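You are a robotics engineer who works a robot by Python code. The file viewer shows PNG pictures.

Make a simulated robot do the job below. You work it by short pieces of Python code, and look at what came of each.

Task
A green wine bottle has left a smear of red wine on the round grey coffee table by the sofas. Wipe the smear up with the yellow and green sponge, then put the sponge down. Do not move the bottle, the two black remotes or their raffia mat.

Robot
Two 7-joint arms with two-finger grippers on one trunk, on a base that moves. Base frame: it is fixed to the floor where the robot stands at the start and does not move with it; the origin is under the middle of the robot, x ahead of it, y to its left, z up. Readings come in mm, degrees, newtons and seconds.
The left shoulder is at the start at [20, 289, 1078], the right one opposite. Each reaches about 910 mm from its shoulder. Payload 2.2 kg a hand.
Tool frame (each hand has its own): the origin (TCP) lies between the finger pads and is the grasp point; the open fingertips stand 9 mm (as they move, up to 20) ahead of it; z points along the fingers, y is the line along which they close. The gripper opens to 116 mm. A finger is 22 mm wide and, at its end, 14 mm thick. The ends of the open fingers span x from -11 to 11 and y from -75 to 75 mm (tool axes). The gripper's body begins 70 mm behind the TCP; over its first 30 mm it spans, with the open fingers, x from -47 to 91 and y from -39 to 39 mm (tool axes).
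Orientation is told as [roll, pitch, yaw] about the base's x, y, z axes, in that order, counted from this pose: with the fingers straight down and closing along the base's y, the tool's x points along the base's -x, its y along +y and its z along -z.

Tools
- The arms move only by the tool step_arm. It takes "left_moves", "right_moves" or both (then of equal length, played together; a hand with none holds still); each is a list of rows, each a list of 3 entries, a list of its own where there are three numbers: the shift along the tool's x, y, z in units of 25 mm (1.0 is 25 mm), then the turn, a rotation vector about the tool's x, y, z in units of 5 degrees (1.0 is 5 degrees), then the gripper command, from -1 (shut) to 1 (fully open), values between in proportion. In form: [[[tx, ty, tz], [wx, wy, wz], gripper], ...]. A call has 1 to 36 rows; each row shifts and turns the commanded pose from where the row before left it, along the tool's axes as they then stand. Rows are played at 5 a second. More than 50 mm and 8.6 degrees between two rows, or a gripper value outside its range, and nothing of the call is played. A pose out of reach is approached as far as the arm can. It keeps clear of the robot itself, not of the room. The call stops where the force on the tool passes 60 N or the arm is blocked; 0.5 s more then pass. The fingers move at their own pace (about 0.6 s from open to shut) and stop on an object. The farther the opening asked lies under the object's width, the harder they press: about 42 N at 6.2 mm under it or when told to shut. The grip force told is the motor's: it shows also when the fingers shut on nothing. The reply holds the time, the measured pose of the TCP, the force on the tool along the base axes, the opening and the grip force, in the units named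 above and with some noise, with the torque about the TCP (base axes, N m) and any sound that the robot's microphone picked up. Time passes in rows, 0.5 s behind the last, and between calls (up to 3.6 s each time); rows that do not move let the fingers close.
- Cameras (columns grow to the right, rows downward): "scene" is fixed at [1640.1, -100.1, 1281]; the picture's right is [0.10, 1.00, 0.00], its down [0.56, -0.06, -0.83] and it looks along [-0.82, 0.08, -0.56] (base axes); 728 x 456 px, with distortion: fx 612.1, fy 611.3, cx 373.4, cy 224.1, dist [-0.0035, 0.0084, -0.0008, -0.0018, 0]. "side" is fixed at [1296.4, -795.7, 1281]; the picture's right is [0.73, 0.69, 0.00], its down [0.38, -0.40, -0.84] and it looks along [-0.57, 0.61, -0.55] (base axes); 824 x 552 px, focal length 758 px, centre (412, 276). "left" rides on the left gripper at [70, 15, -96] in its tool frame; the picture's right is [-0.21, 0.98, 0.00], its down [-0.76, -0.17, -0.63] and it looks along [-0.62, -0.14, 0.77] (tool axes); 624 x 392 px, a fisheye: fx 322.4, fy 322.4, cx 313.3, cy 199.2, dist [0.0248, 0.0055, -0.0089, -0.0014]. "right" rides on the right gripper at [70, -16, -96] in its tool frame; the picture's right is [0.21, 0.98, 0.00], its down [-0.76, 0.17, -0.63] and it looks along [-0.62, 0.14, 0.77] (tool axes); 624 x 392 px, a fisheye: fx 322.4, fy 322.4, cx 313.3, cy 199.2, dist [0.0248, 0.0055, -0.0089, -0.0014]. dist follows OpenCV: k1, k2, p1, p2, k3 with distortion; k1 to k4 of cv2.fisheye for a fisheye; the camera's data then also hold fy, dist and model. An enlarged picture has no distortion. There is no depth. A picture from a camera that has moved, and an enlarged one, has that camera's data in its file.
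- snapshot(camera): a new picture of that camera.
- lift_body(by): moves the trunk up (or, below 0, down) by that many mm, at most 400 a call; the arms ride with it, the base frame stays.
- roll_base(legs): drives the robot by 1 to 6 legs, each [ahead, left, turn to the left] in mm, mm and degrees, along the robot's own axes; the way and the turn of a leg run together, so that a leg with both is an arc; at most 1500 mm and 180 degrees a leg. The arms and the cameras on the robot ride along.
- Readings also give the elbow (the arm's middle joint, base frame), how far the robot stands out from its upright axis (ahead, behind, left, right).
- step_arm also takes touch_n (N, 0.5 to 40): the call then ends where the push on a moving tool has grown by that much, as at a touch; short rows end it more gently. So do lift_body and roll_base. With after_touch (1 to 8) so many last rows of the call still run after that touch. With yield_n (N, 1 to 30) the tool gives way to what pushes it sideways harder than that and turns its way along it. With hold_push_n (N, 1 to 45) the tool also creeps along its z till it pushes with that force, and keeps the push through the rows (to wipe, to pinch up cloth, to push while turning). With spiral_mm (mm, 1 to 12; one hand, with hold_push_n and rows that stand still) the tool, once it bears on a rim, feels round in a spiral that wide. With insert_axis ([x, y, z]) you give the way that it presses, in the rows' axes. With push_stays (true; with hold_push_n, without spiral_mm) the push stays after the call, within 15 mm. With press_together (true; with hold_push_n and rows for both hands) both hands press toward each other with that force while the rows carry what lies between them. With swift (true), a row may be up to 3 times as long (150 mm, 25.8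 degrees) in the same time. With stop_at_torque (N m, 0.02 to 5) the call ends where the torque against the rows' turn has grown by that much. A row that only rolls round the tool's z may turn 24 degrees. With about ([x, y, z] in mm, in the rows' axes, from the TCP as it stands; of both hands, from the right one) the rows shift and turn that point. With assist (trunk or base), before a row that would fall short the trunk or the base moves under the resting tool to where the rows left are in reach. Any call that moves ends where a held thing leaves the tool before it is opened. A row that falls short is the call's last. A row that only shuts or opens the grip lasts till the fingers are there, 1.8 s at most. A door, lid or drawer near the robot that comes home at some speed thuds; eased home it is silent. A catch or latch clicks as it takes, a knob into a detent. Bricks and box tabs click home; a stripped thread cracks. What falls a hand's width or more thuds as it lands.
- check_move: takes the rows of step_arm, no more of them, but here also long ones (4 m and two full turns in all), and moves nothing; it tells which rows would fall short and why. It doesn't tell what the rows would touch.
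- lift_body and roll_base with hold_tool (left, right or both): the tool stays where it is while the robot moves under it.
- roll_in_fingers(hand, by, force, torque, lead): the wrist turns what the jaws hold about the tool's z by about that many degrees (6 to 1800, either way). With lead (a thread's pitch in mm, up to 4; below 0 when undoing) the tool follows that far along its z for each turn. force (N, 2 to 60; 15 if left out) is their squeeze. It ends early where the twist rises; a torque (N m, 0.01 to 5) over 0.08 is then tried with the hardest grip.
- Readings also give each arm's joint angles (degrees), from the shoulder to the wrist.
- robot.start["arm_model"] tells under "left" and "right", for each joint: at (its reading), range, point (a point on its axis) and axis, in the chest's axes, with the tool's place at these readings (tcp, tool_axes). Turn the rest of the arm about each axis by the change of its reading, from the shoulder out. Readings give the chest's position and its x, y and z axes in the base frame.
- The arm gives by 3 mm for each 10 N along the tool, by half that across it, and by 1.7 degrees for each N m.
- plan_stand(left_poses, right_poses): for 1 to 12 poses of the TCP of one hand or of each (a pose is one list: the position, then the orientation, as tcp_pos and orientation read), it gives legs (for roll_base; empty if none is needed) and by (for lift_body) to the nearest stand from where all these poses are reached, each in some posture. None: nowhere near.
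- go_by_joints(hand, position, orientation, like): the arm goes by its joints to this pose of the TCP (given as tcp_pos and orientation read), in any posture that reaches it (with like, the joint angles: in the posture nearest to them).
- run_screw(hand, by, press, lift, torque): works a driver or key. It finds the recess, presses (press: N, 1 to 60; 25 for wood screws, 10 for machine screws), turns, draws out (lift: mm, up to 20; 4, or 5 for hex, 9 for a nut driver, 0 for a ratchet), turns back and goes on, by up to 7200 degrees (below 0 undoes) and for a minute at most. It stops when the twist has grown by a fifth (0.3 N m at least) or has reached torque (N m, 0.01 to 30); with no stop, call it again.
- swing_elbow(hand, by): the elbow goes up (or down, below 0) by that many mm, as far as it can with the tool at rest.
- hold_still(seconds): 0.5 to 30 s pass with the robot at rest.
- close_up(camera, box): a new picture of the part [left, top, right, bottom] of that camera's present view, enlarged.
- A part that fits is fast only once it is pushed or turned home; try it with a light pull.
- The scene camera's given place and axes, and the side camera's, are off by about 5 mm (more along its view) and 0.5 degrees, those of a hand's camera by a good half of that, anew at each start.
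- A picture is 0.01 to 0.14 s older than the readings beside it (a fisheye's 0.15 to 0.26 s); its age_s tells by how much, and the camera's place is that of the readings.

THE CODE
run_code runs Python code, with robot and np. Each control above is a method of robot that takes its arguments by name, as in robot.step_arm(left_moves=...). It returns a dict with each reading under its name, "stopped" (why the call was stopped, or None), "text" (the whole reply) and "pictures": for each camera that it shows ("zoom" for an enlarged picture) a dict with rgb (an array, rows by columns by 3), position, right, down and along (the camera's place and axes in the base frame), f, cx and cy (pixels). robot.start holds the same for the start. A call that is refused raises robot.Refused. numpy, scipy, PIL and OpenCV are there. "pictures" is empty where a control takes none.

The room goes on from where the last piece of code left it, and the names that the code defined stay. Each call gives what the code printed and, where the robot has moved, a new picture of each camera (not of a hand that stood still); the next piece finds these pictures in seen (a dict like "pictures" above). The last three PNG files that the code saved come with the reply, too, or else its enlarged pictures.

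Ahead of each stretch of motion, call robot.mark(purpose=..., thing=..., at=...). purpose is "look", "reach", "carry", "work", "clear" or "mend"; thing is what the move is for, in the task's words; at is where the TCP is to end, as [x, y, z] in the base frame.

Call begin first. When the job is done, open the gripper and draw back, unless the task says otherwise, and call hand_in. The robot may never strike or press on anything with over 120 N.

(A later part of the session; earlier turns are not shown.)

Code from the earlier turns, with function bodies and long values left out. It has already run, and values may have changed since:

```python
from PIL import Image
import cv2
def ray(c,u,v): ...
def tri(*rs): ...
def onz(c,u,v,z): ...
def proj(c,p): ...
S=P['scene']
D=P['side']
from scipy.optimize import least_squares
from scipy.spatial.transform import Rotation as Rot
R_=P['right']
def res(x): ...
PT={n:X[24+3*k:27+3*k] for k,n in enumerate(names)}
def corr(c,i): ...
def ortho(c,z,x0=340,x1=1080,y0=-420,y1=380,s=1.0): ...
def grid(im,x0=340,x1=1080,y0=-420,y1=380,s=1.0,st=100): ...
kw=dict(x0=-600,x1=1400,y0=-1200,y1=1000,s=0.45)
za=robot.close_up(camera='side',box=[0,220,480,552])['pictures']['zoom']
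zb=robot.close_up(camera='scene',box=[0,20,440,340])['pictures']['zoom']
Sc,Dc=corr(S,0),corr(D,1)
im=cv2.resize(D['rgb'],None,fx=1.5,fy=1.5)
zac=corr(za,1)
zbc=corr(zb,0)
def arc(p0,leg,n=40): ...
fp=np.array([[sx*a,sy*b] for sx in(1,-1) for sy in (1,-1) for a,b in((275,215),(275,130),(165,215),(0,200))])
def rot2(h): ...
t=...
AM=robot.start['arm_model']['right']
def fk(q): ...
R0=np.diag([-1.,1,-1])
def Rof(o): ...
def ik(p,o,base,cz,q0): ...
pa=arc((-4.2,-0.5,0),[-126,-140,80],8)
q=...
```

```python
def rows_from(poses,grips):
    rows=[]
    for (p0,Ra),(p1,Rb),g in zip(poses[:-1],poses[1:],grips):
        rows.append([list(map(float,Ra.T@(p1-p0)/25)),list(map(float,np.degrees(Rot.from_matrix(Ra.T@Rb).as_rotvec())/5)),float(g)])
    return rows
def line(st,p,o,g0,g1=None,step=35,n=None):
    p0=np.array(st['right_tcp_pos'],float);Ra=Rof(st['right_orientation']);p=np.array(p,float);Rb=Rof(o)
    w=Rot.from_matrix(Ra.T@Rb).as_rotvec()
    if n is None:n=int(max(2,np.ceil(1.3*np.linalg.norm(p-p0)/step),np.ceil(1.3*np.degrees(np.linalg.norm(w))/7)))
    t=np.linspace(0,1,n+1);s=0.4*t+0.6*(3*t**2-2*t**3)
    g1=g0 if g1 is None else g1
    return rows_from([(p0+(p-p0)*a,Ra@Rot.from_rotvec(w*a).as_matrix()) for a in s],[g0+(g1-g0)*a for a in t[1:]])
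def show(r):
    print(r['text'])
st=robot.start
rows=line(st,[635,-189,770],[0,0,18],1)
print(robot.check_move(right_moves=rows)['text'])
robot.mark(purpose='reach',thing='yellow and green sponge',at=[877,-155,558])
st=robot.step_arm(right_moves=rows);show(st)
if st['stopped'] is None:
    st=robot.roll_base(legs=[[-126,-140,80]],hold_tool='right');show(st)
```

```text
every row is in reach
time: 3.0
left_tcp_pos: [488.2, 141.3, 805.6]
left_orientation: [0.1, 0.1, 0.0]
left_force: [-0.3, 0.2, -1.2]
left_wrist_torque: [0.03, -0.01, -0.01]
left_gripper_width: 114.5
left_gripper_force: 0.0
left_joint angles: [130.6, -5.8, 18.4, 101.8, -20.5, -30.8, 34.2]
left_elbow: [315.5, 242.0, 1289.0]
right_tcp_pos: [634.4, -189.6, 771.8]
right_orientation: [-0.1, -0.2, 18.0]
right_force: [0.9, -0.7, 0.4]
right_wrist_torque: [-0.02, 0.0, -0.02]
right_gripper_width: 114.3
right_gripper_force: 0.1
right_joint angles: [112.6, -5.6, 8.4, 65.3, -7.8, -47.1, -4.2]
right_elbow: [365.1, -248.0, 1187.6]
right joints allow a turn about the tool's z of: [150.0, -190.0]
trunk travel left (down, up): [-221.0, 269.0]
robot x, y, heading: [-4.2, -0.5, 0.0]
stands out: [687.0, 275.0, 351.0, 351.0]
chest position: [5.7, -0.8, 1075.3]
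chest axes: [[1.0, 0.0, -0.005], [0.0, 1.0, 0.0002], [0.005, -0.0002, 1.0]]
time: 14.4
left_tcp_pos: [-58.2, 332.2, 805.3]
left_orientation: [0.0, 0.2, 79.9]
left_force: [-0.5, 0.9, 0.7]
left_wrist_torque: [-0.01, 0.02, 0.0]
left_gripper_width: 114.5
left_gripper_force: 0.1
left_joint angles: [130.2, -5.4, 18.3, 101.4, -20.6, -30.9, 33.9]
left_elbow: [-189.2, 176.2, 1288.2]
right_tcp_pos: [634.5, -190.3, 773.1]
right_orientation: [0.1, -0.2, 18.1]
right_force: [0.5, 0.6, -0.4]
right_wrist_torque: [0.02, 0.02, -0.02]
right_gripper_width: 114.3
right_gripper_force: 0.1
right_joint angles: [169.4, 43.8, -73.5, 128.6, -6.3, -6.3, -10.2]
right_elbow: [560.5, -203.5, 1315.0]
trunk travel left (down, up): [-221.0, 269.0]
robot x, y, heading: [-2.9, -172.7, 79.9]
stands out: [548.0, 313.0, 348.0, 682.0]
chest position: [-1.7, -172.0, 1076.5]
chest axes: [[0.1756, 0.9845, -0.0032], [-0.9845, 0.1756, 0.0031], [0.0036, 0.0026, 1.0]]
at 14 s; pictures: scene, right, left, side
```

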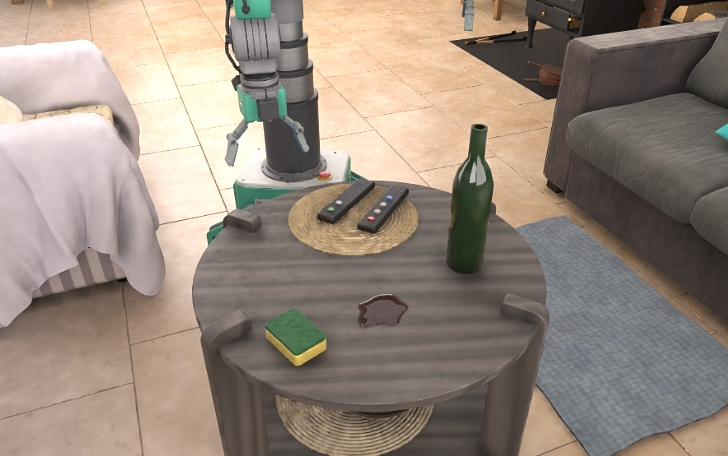

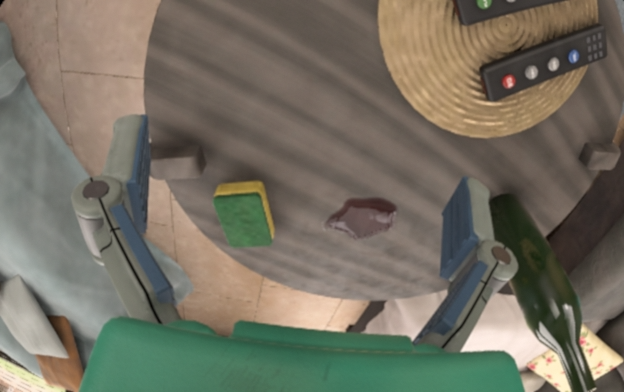

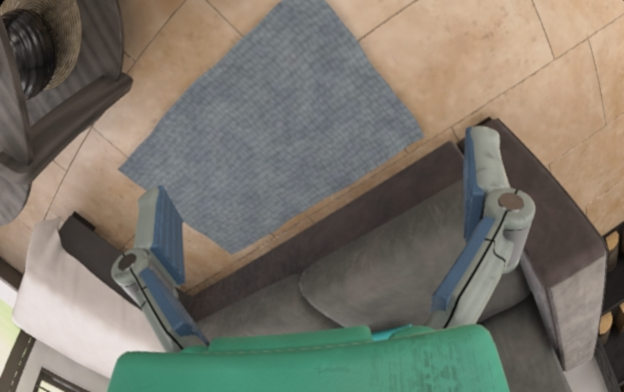

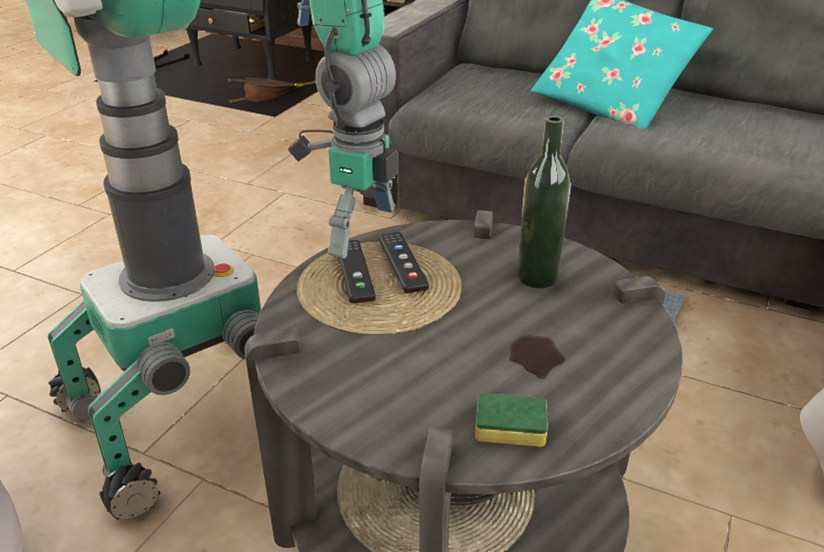

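```python
print(proj(seen['right'],np.array([PT[k] for k in 'ABCD'])))
robot.mark(purpose='reach',thing='yellow and green sponge',at=[877,-155,558])
st=robot.lift_body(by=-130);print(st['stopped'],st['right_tcp_pos'])
rows=line(st,[876.5,-155,605],[0,0,36],1,0.65)
ck=robot.check_move(right_moves=rows)['text'];print(ck)
if 'every row is in reach' in ck:
    st=robot.step_arm(right_moves=rows);show(st)
```

```text
[[259.6 199.4]
 [212.  203.3]
 [230.7 251.7]
 [273.  249. ]]
None [633.0, -190.6, 643.7]
every row is in reach
time: 20.0
left_tcp_pos: [-57.0, 330.9, 674.8]
left_orientation: [0.0, 0.2, 79.9]
left_force: [0.3, 0.2, 0.1]
left_wrist_torque: [-0.03, 0.03, 0.02]
left_gripper_width: 114.5
left_gripper_force: 0.0
left_joint angles: [130.1, -5.4, 18.3, 101.4, -20.6, -30.8, 33.8]
left_elbow: [-190.8, 176.9, 1156.2]
right_tcp_pos: [876.4, -155.4, 605.0]
right_orientation: [-0.2, 0.2, 36.1]
right_force: [-0.3, 0.8, -0.5]
right_wrist_torque: [0.0, 0.03, 0.01]
right_gripper_width: 93.4
right_gripper_force: 0.1
right_joint angles: [147.4, 64.3, -54.0, 70.7, -1.1, -40.5, -30.5]
right_elbow: [632.6, -179.1, 1050.6]
right joints allow a turn about the tool's z of: [240.0, -150.0]
trunk travel left (down, up): [-91.0, 399.0]
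robot x, y, heading: [-2.9, -172.6, 79.9]
stands out: [548.0, 312.0, 347.0, 920.0]
chest position: [-1.1, -172.6, 947.8]
chest axes: [[0.1757, 0.9844, -0.0031], [-0.9844, 0.1757, 0.0042], [0.0046, 0.0023, 1.0]]
at 20 s; pictures: scene, right, left, side
```

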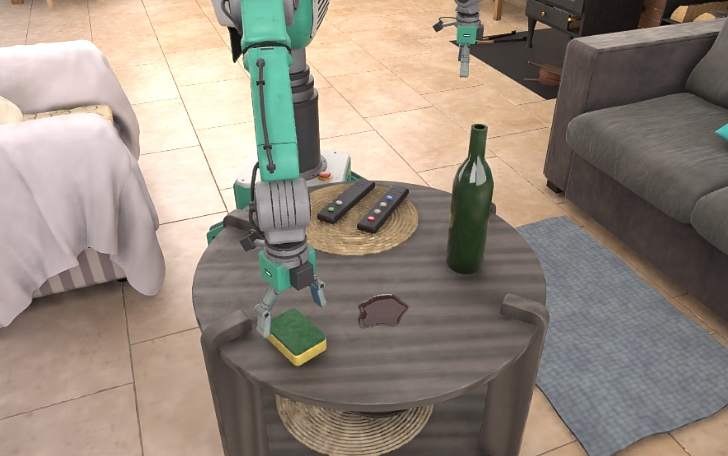

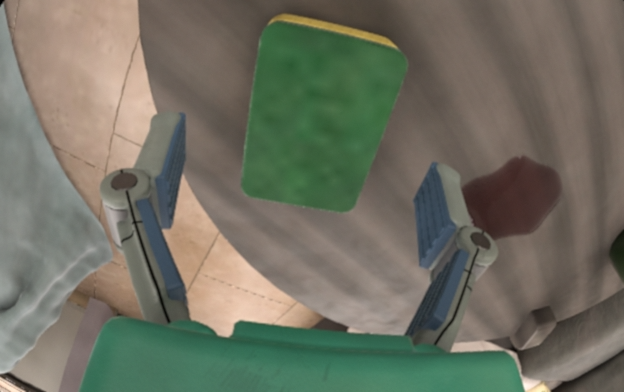

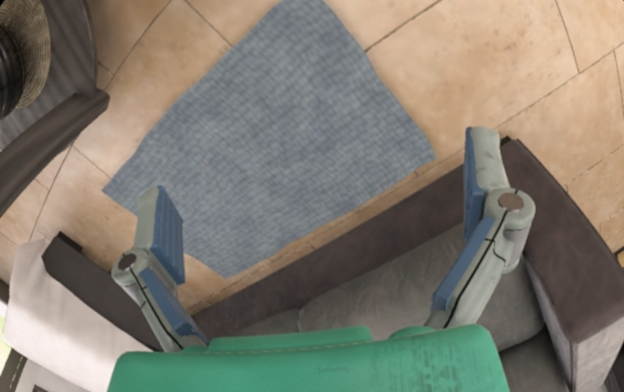

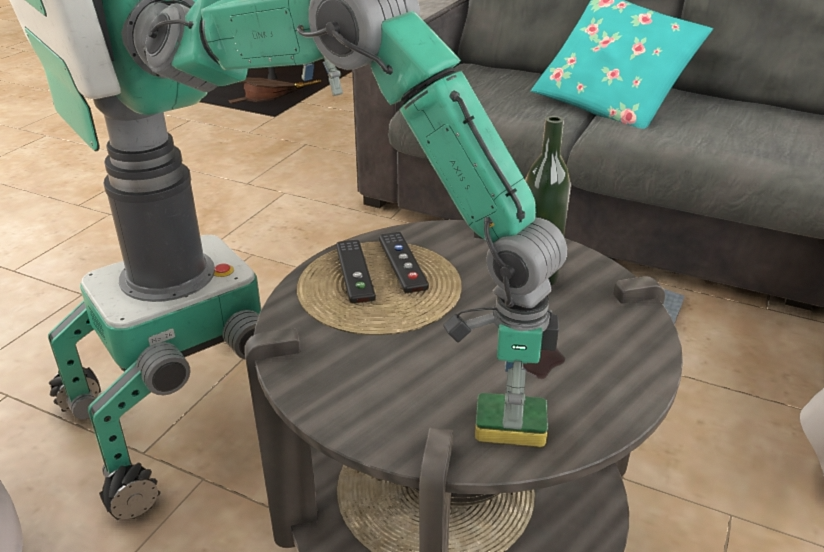

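```python
c=seen['right']
for z in (560,562):
    Q=np.array([onz(c,u,v,z) for u,v in ((412,54),(263,18),(239,195),(353,215))]);print(Q,Q.mean(0))
    la=(Q[3]-Q[0]+Q[2]-Q[1])/2;sa=(Q[0]-Q[1]+Q[3]-Q[2])/2
    print(np.linalg.norm(la),np.degrees(np.arctan2(la[1],la[0])),np.linalg.norm(sa),np.degrees(np.arctan2(sa[1],sa[0])))
kw=dict(x0=700,x1=980,y0=-250,y1=130,s=2.5)
Image.fromarray(grid(ortho(c,530,**kw),st=50,**kw)).save('o1.png')
z=robot.close_up(camera='side',box=[440,340,600,460])['pictures']['zoom'];Image.fromarray(z['rgb']).save('z1.png')
z=robot.close_up(camera='scene',box=[230,260,400,380])['pictures']['zoom'];Image.fromarray(z['rgb']).save('z2.png')
```

```text
[[ 816.4 -156.5  560. ]
 [ 855.1 -210.4  560. ]
 [ 933.8 -153.7  560. ]
 [ 894.6  -98.9  560. ]] [ 875.  -154.9  560. ]
97.0690294773346 36.047696897257076 66.90277637447495 125.60897011977916
[[ 816.5 -157.2  562. ]
 [ 854.7 -210.4  562. ]
 [ 932.3 -154.5  562. ]
 [ 893.7 -100.5  562. ]] [ 874.3 -155.7  562. ]
95.69508709265897 36.047696897257076 65.95581563315189 125.60897011977917
at 20 s; pictures: o1.png, z1.png, z2.png
```

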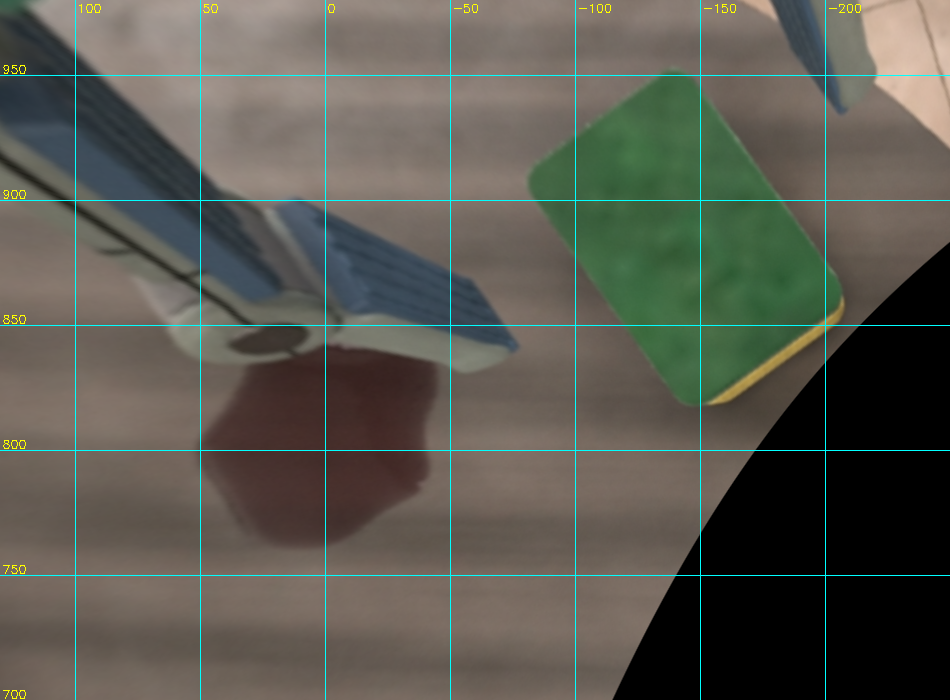

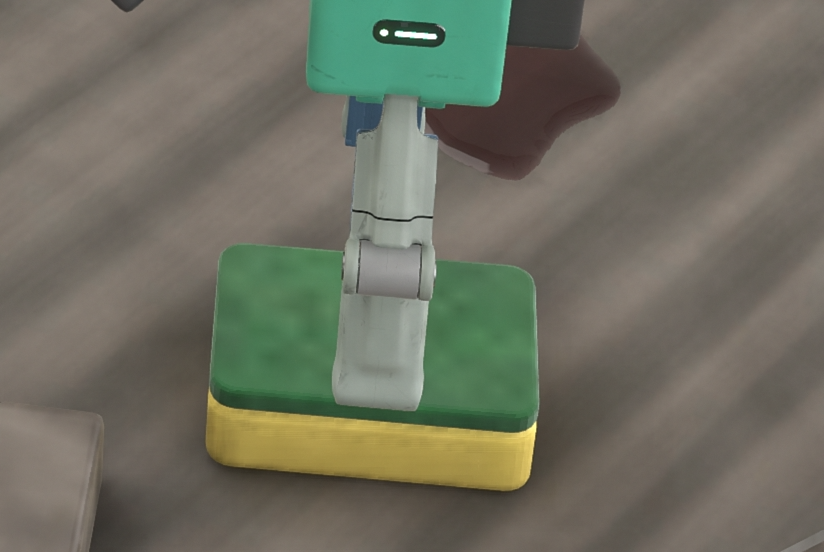

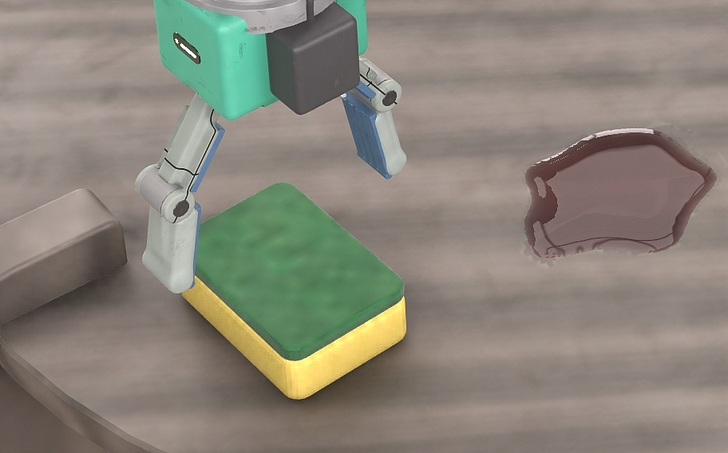

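```python
robot.mark(purpose='reach',thing='yellow and green sponge',at=[875.5,-155,556])
G=0.0
rows=line(st,[875.5,-155,556],[0,0,36],0.65,0.5,n=4)+[[[0,0,0],[0,0,0],G]]*2
st=robot.step_arm(right_moves=rows)
def brief(r):
    print('\n'.join(l for l in r['text'].split('\n') if not l.startswith(('left','chest axes','stands','trunk'))));print('stopped:',r['stopped'])
brief(st)
z=robot.close_up(camera='side',box=[440,340,600,460])['pictures']['zoom'];Image.fromarray(z['rgb']).save('z1.png')
z=robot.close_up(camera='scene',box=[230,260,400,380])['pictures']['zoom'];Image.fromarray(z['rgb']).save('z2.png')
```

```text
time: 21.9
right_tcp_pos: [875.2, -153.7, 555.5]
right_orientation: [0.0, -0.1, 36.0]
right_force: [0.6, 0.0, 1.4]
right_mean force: [0.15, -0.09, 0.04]
right_wrist_torque: [0.0, 0.01, -0.02]
right_gripper_width: 57.1
right_gripper_force: 2.7
right_joint angles: [139.6, 70.1, -44.7, 66.8, -4.5, -38.0, -28.5]
right_elbow: [641.3, -184.6, 1012.2]
right joints allow a turn about the tool's z of: [230.0, -160.0]
robot x, y, heading: [-2.9, -172.6, 79.9]
chest position: [-1.0, -172.7, 947.8]
stopped: None
at 22 s; pictures: scene, right, side, z1.png, z2.png
```

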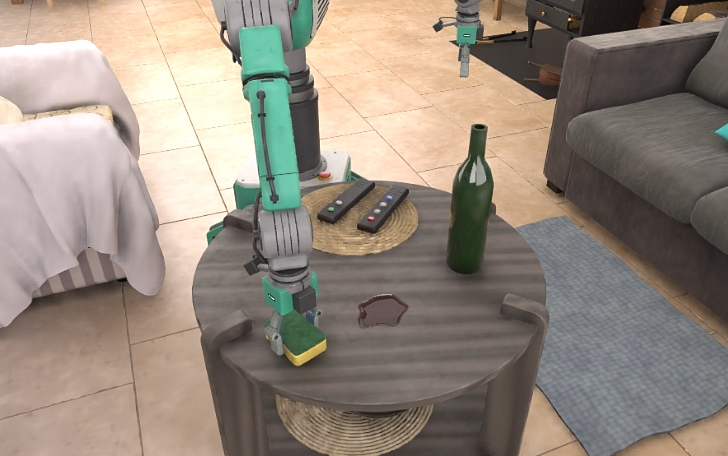

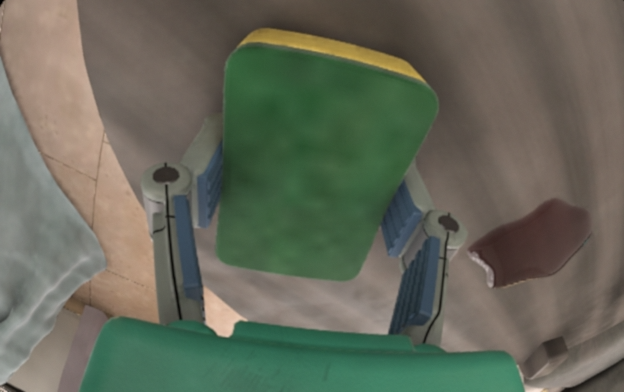

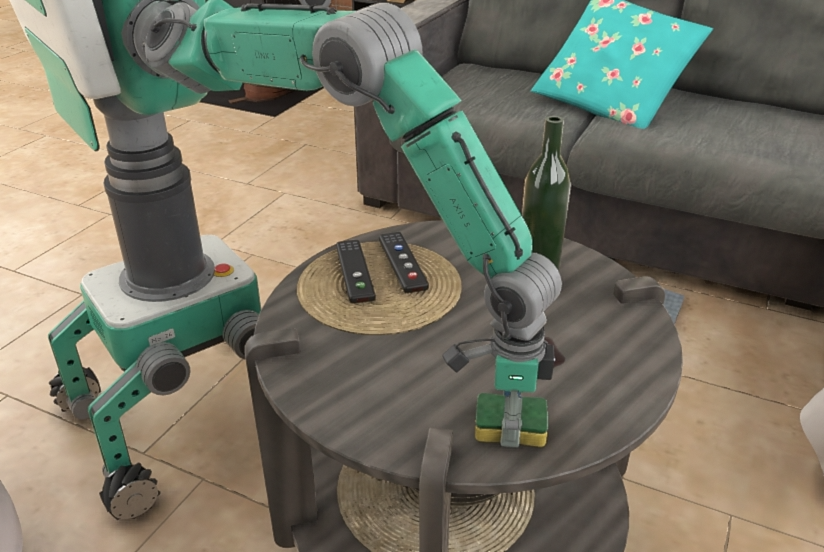

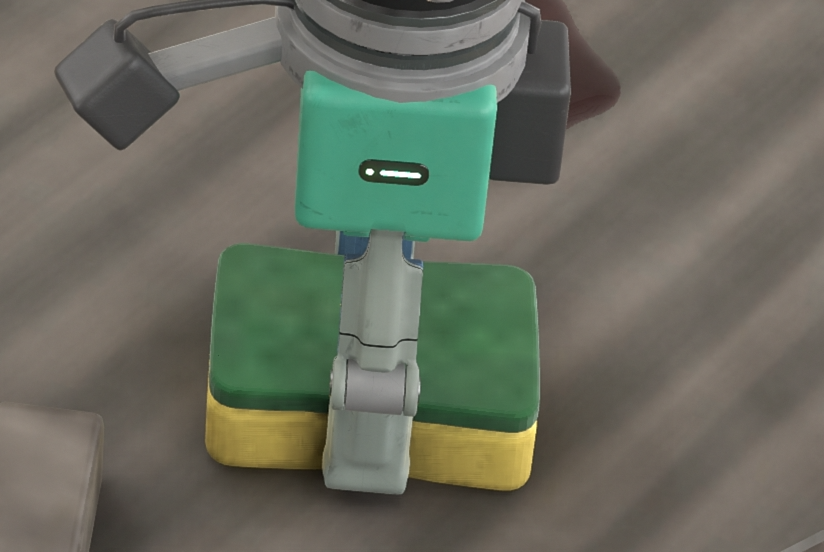

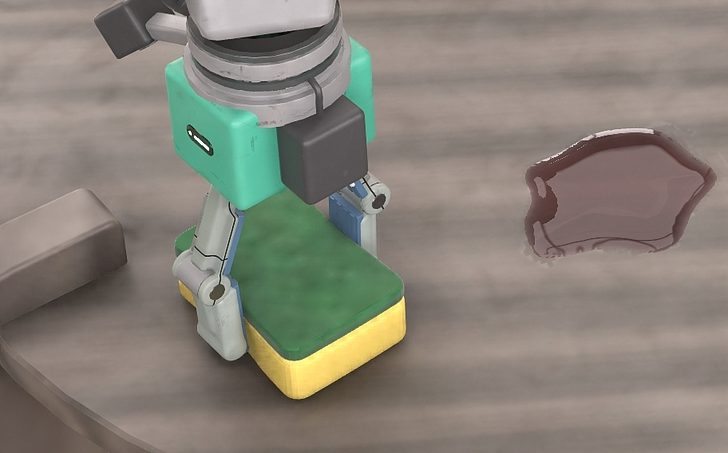

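```python
G=-0.3
st=robot.step_arm(right_moves=[[[0,0,0],[0,0,0],G]])
brief(st)
z=robot.close_up(camera='side',box=[440,340,600,460])['pictures']['zoom'];Image.fromarray(z['rgb']).save('z1.png');zs=z
z=robot.close_up(camera='scene',box=[230,260,400,380])['pictures']['zoom'];Image.fromarray(z['rgb']).save('z2.png');zc=z
```

```text
time: 23.1
right_tcp_pos: [876.4, -152.9, 555.6]
right_orientation: [0.2, 0.1, 36.0]
right_force: [-0.8, 0.2, 1.1]
right_mean force: [-0.11, -0.16, 0.59]
right_wrist_torque: [0.0, 0.02, -0.02]
right_gripper_width: 40.5
right_gripper_force: 7.3
right_joint angles: [139.2, 70.3, -44.3, 66.4, -4.7, -38.4, -28.4]
right_elbow: [640.6, -185.1, 1010.9]
right joints allow a turn about the tool's z of: [230.0, -160.0]
robot x, y, heading: [-2.9, -172.6, 79.9]
chest position: [-1.2, -172.7, 947.8]
stopped: None
at 23 s; pictures: scene, right, side, z1.png, z2.png
```

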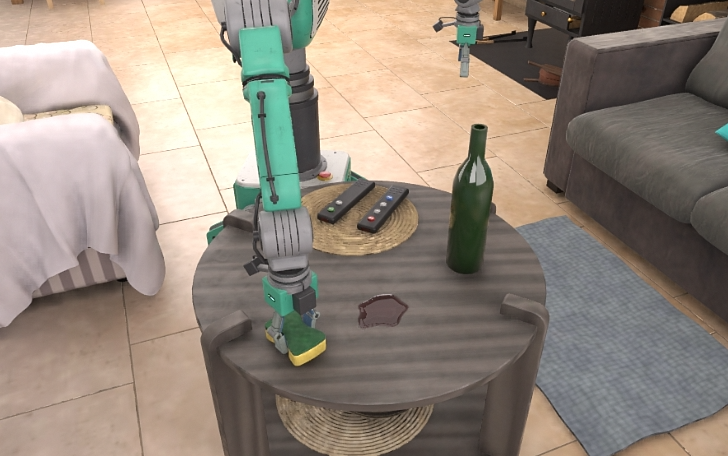

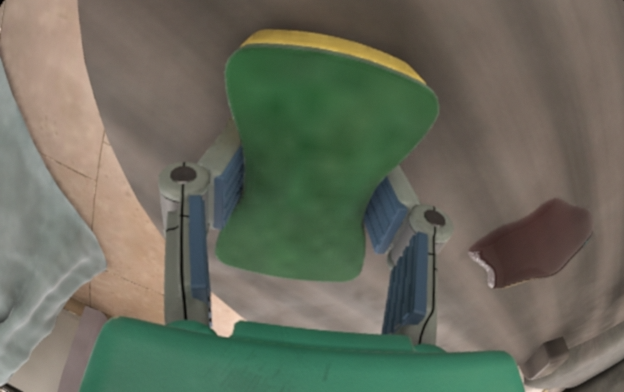

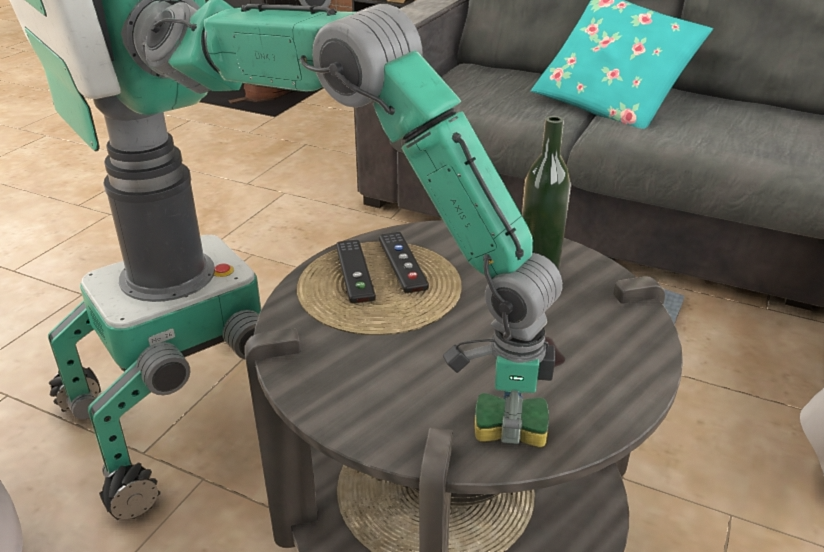

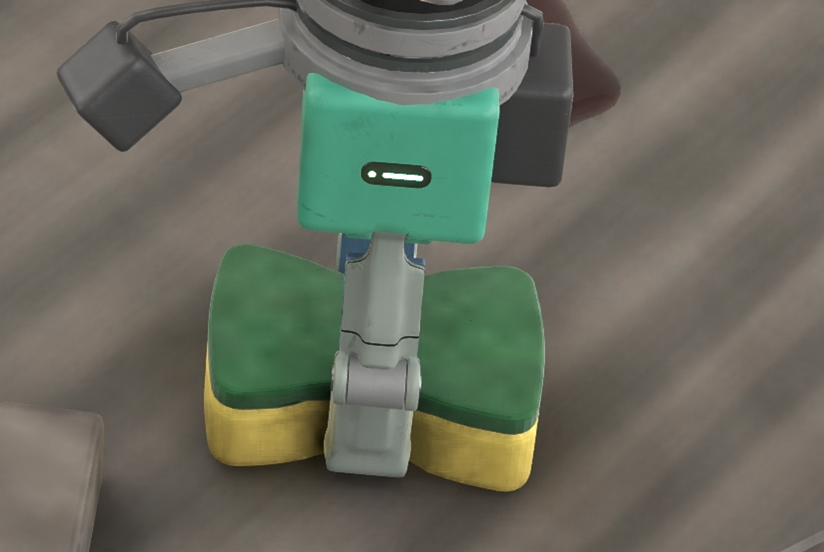

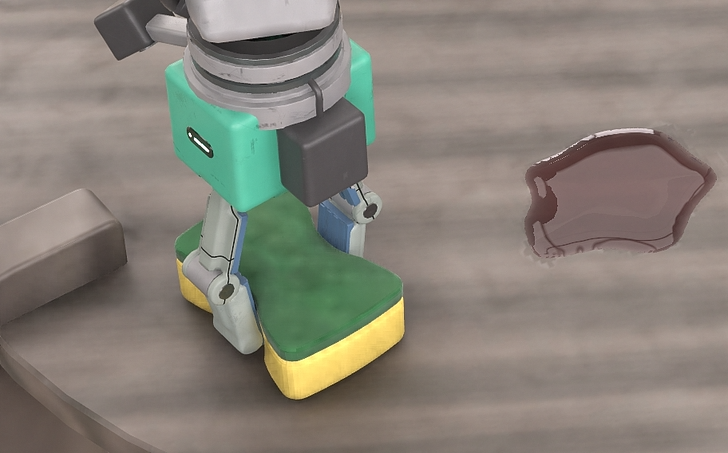

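```python
def bez(st,c1_,c2_,p,o,g,n):
    p0=np.array(st['right_tcp_pos'],float);Ra=Rof(st['right_orientation']);Rb=Rof(o)
    w=Rot.from_matrix(Ra.T@Rb).as_rotvec();c1_,c2_,p=map(lambda a:np.array(a,float),(c1_,c2_,p))
    ps=[((1-t)**3*p0+3*t*(1-t)**2*c1_+3*t*t*(1-t)*c2_+t**3*p,Ra@Rot.from_rotvec(w*(3*t*t-2*t**3)).as_matrix()) for t in np.linspace(0,1,n+1)]
    return rows_from(ps,[g]*n)
rows=bez(st,[876,-153,605],[807,78,605],[807,78,559],[0,0,3],G,14)
ck=robot.check_move(right_moves=rows)['text'];print(ck)
if 'every row is in reach' in ck:
    robot.mark(purpose='carry',thing='yellow and green sponge',at=[807,78,559])
    st=robot.step_arm(right_moves=rows);brief(st)
def zooms():
    global zs,zc
    zs=robot.close_up(camera='side',box=[450,280,630,420])['pictures']['zoom'];Image.fromarray(zs['rgb']).save('z1.png')
    zc=robot.close_up(camera='scene',box=[290,245,480,365])['pictures']['zoom'];Image.fromarray(zc['rgb']).save('z2.png')
zooms()
```

```text
every row is in reach
time: 26.4
right_tcp_pos: [806.5, 76.9, 559.2]
right_orientation: [-0.1, -0.5, 3.1]
right_force: [-0.6, 0.9, -0.8]
right_wrist_torque: [0.0, 0.0, 0.0]
right_gripper_width: 40.5
right_gripper_force: 7.2
right_joint angles: [112.1, 44.9, -24.0, 67.7, 12.5, -37.9, 17.7]
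right_elbow: [587.8, -16.7, 1016.2]
right joints allow a turn about the tool's z of: [180.0, -230.0]
robot x, y, heading: [-2.9, -172.6, 79.9]
chest position: [-1.4, -171.0, 945.8]
stopped: None
at 26 s; pictures: scene, right, side, z1.png, z2.png
```

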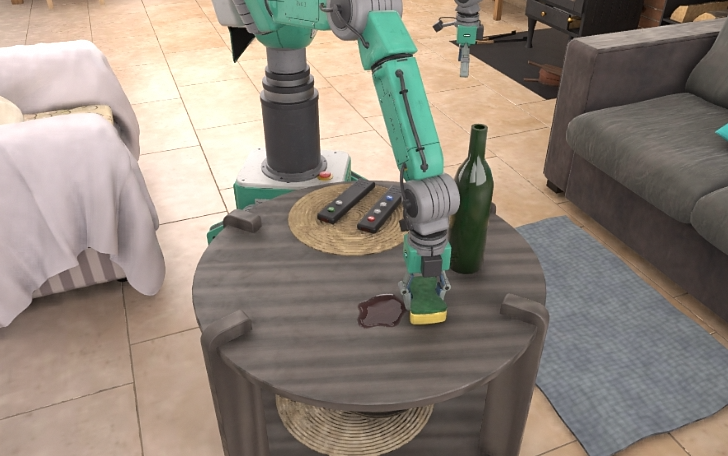

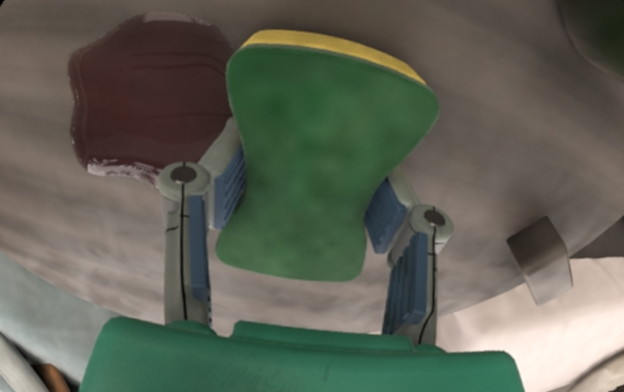

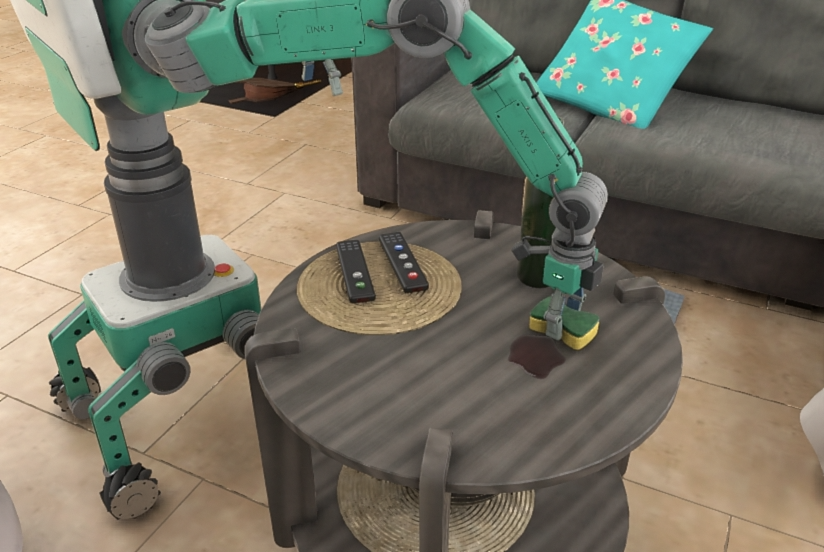

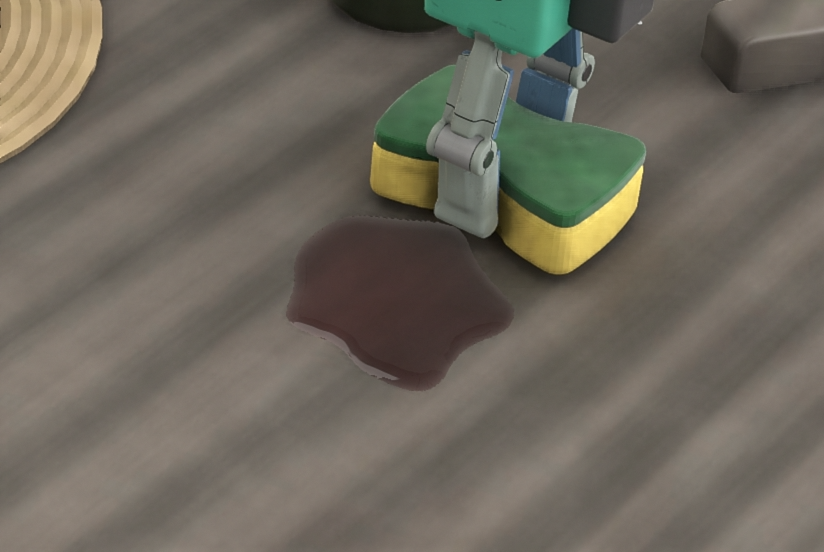

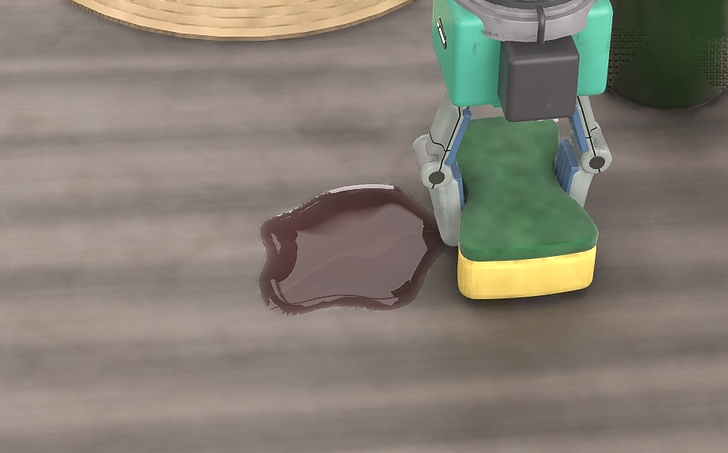

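```python
def flat(st,pts,step,g,lead=0):
    Ra=Rof([0,0,st['right_orientation'][2]]);p=np.array(st['right_tcp_pos'][:2],float)
    Q=np.vstack([p]+[np.array(a,float) for a in pts]);s=np.r_[0,np.cumsum(np.linalg.norm(np.diff(Q,axis=0),axis=1))]
    n=int(np.ceil(s[-1]/step));t=np.linspace(0,s[-1],n+1)
    ps=[(np.array([np.interp(a,s,Q[:,0]),np.interp(a,s,Q[:,1]),0]),Ra) for a in t]
    return [[[0,0,0],[0,0,0],g]]*lead+rows_from(ps,[g]*n)
rows=flat(st,[(807,10),(811,-84)],5.2,G,lead=4);print(len(rows))
robot.mark(purpose='work',thing='smear of red wine',at=[811,-84,554])
st=robot.step_arm(right_moves=rows,hold_push_n=4);brief(st)
zooms()
```

```text
35
time: 33.8
right_tcp_pos: [810.2, -82.5, 553.5]
right_orientation: [0.2, -0.4, 3.1]
right_force: [1.2, 3.0, 5.7]
right_wrist_torque: [0.04, 0.04, -0.01]
right_gripper_width: 40.5
right_gripper_force: 7.2
right_joint angles: [130.6, 57.6, -40.1, 82.5, 9.2, -27.6, 2.9]
right_elbow: [618.2, -111.3, 1046.8]
right joints allow a turn about the tool's z of: [200.0, -210.0]
robot x, y, heading: [-2.9, -172.6, 79.9]
chest position: [-2.9, -172.5, 947.7]
stopped: None
at 35 s; pictures: scene, right, side, z1.png, z2.png
```

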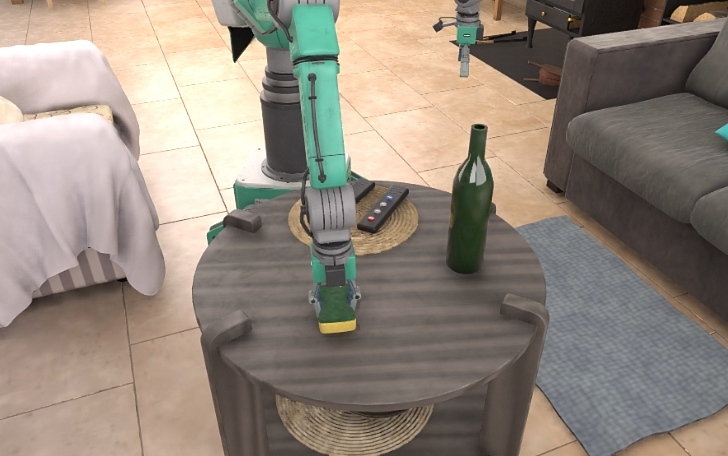

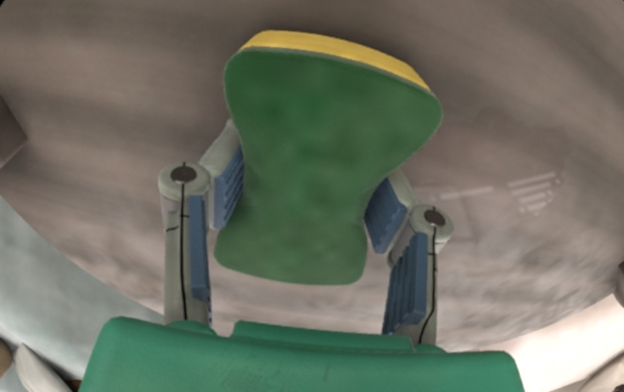

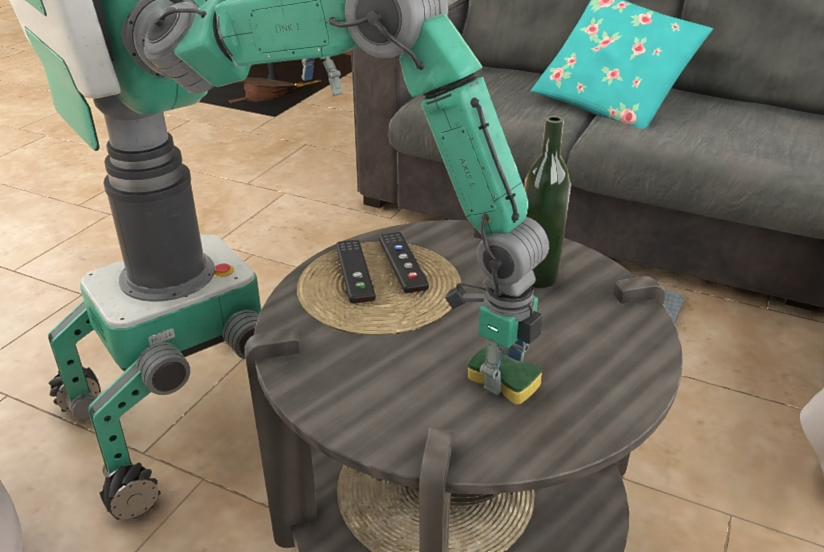

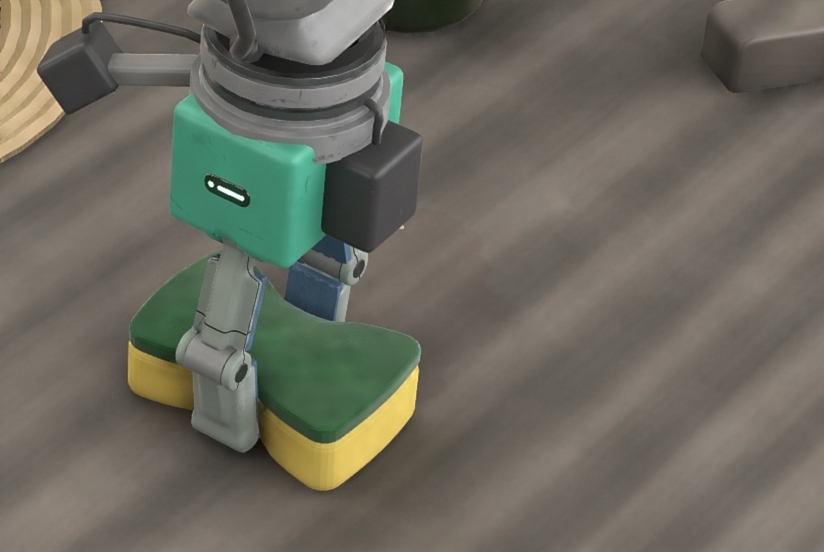

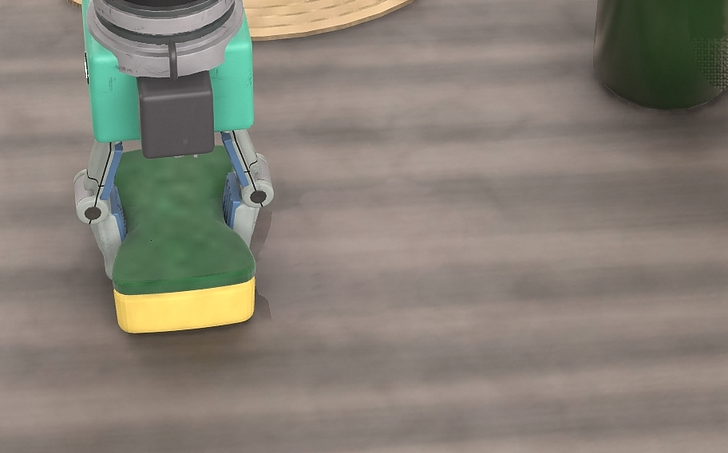

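```python
def red(im,sig=3):
    f=cv2.GaussianBlur(im.astype(np.float32),(0,0),sig)+1
    r=np.log(f[...,0]/f[...,1]);m=np.median(r)
    return cv2.applyColorMap(np.clip((r-m)*1600+110,0,255).astype(np.uint8),cv2.COLORMAP_INFERNO)[...,::-1].copy()
kw=dict(x0=700,x1=930,y0=-150,y1=140,s=1.8)
def resid(name,cams):
    out=[]
    for c in cams:
        o=ortho(c,530,**kw);out.append(np.vstack([o,grid(red(o,2),st=50,**kw)]))
    Image.fromarray(np.hstack(out)).save(name)
zh=robot.close_up(camera='right',box=[390,60,624,270])['pictures']['zoom'];Image.fromarray(zh['rgb']).save('z3.png')
resid('o1.png',[corr(zc,0),corr(zs,1),zh])
```

```text
at 39 s; pictures: z3.png, o1.png
```

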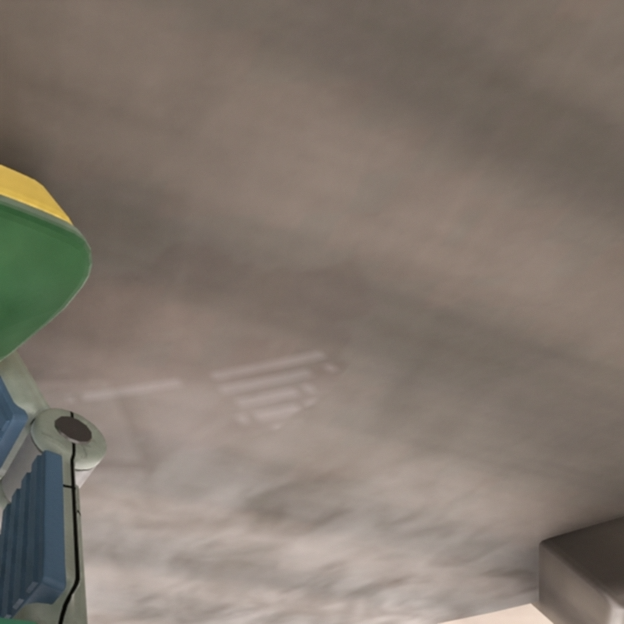

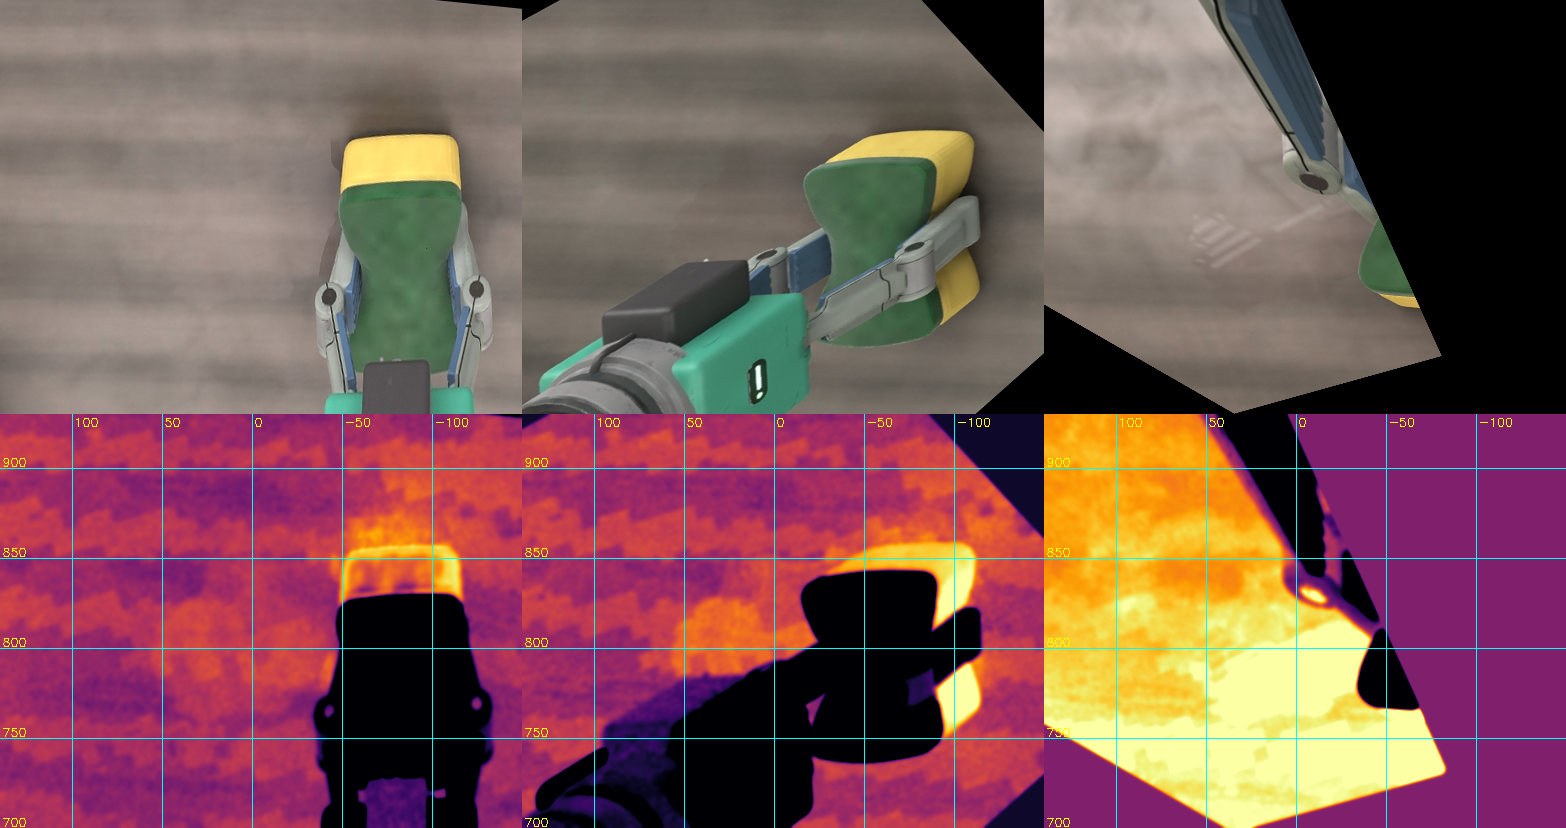

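```python
rows=flat(st,[(818,-62),(820,-40),(820,52),(816,68),(807,74),(799,68),(796,52),(796,-55),(804,-92)],9.7,G);print(len(rows))
robot.mark(purpose='work',thing='smear of red wine',at=[804,-92,554])
st=robot.step_arm(right_moves=rows,hold_push_n=5);brief(st)
zooms()
zh=robot.close_up(camera='right',box=[390,60,624,270])['pictures']['zoom'];Image.fromarray(zh['rgb']).save('z3.png')
def red(im,sig=3):
    f=cv2.GaussianBlur(im.astype(np.float32),(0,0),sig)+1
    r=np.log(f[...,0]/f[...,1]);m=np.median(r[im.sum(2)>30])
    return cv2.applyColorMap(np.clip((r-m)*1600+110,0,255).astype(np.uint8),cv2.COLORMAP_INFERNO)[...,::-1].copy()
resid('o1.png',[corr(zc,0),corr(zs,1),zh])
```

```text
35
time: 46.5
right_tcp_pos: [802.5, -92.1, 553.2]
right_orientation: [0.3, -0.2, 3.0]
right_force: [-1.2, 2.4, 5.5]
right_wrist_torque: [0.04, 0.04, -0.01]
right_gripper_width: 40.5
right_gripper_force: 6.3
right_joint angles: [132.9, 58.1, -41.8, 84.5, 8.6, -26.3, 2.5]
right_elbow: [620.6, -121.7, 1050.2]
right joints allow a turn about the tool's z of: [210.0, -210.0]
robot x, y, heading: [-2.9, -172.6, 79.9]
chest position: [-3.1, -172.7, 947.7]
stopped: None
at 47 s; pictures: scene, right, side, z2.png, z3.png, o1.png
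```

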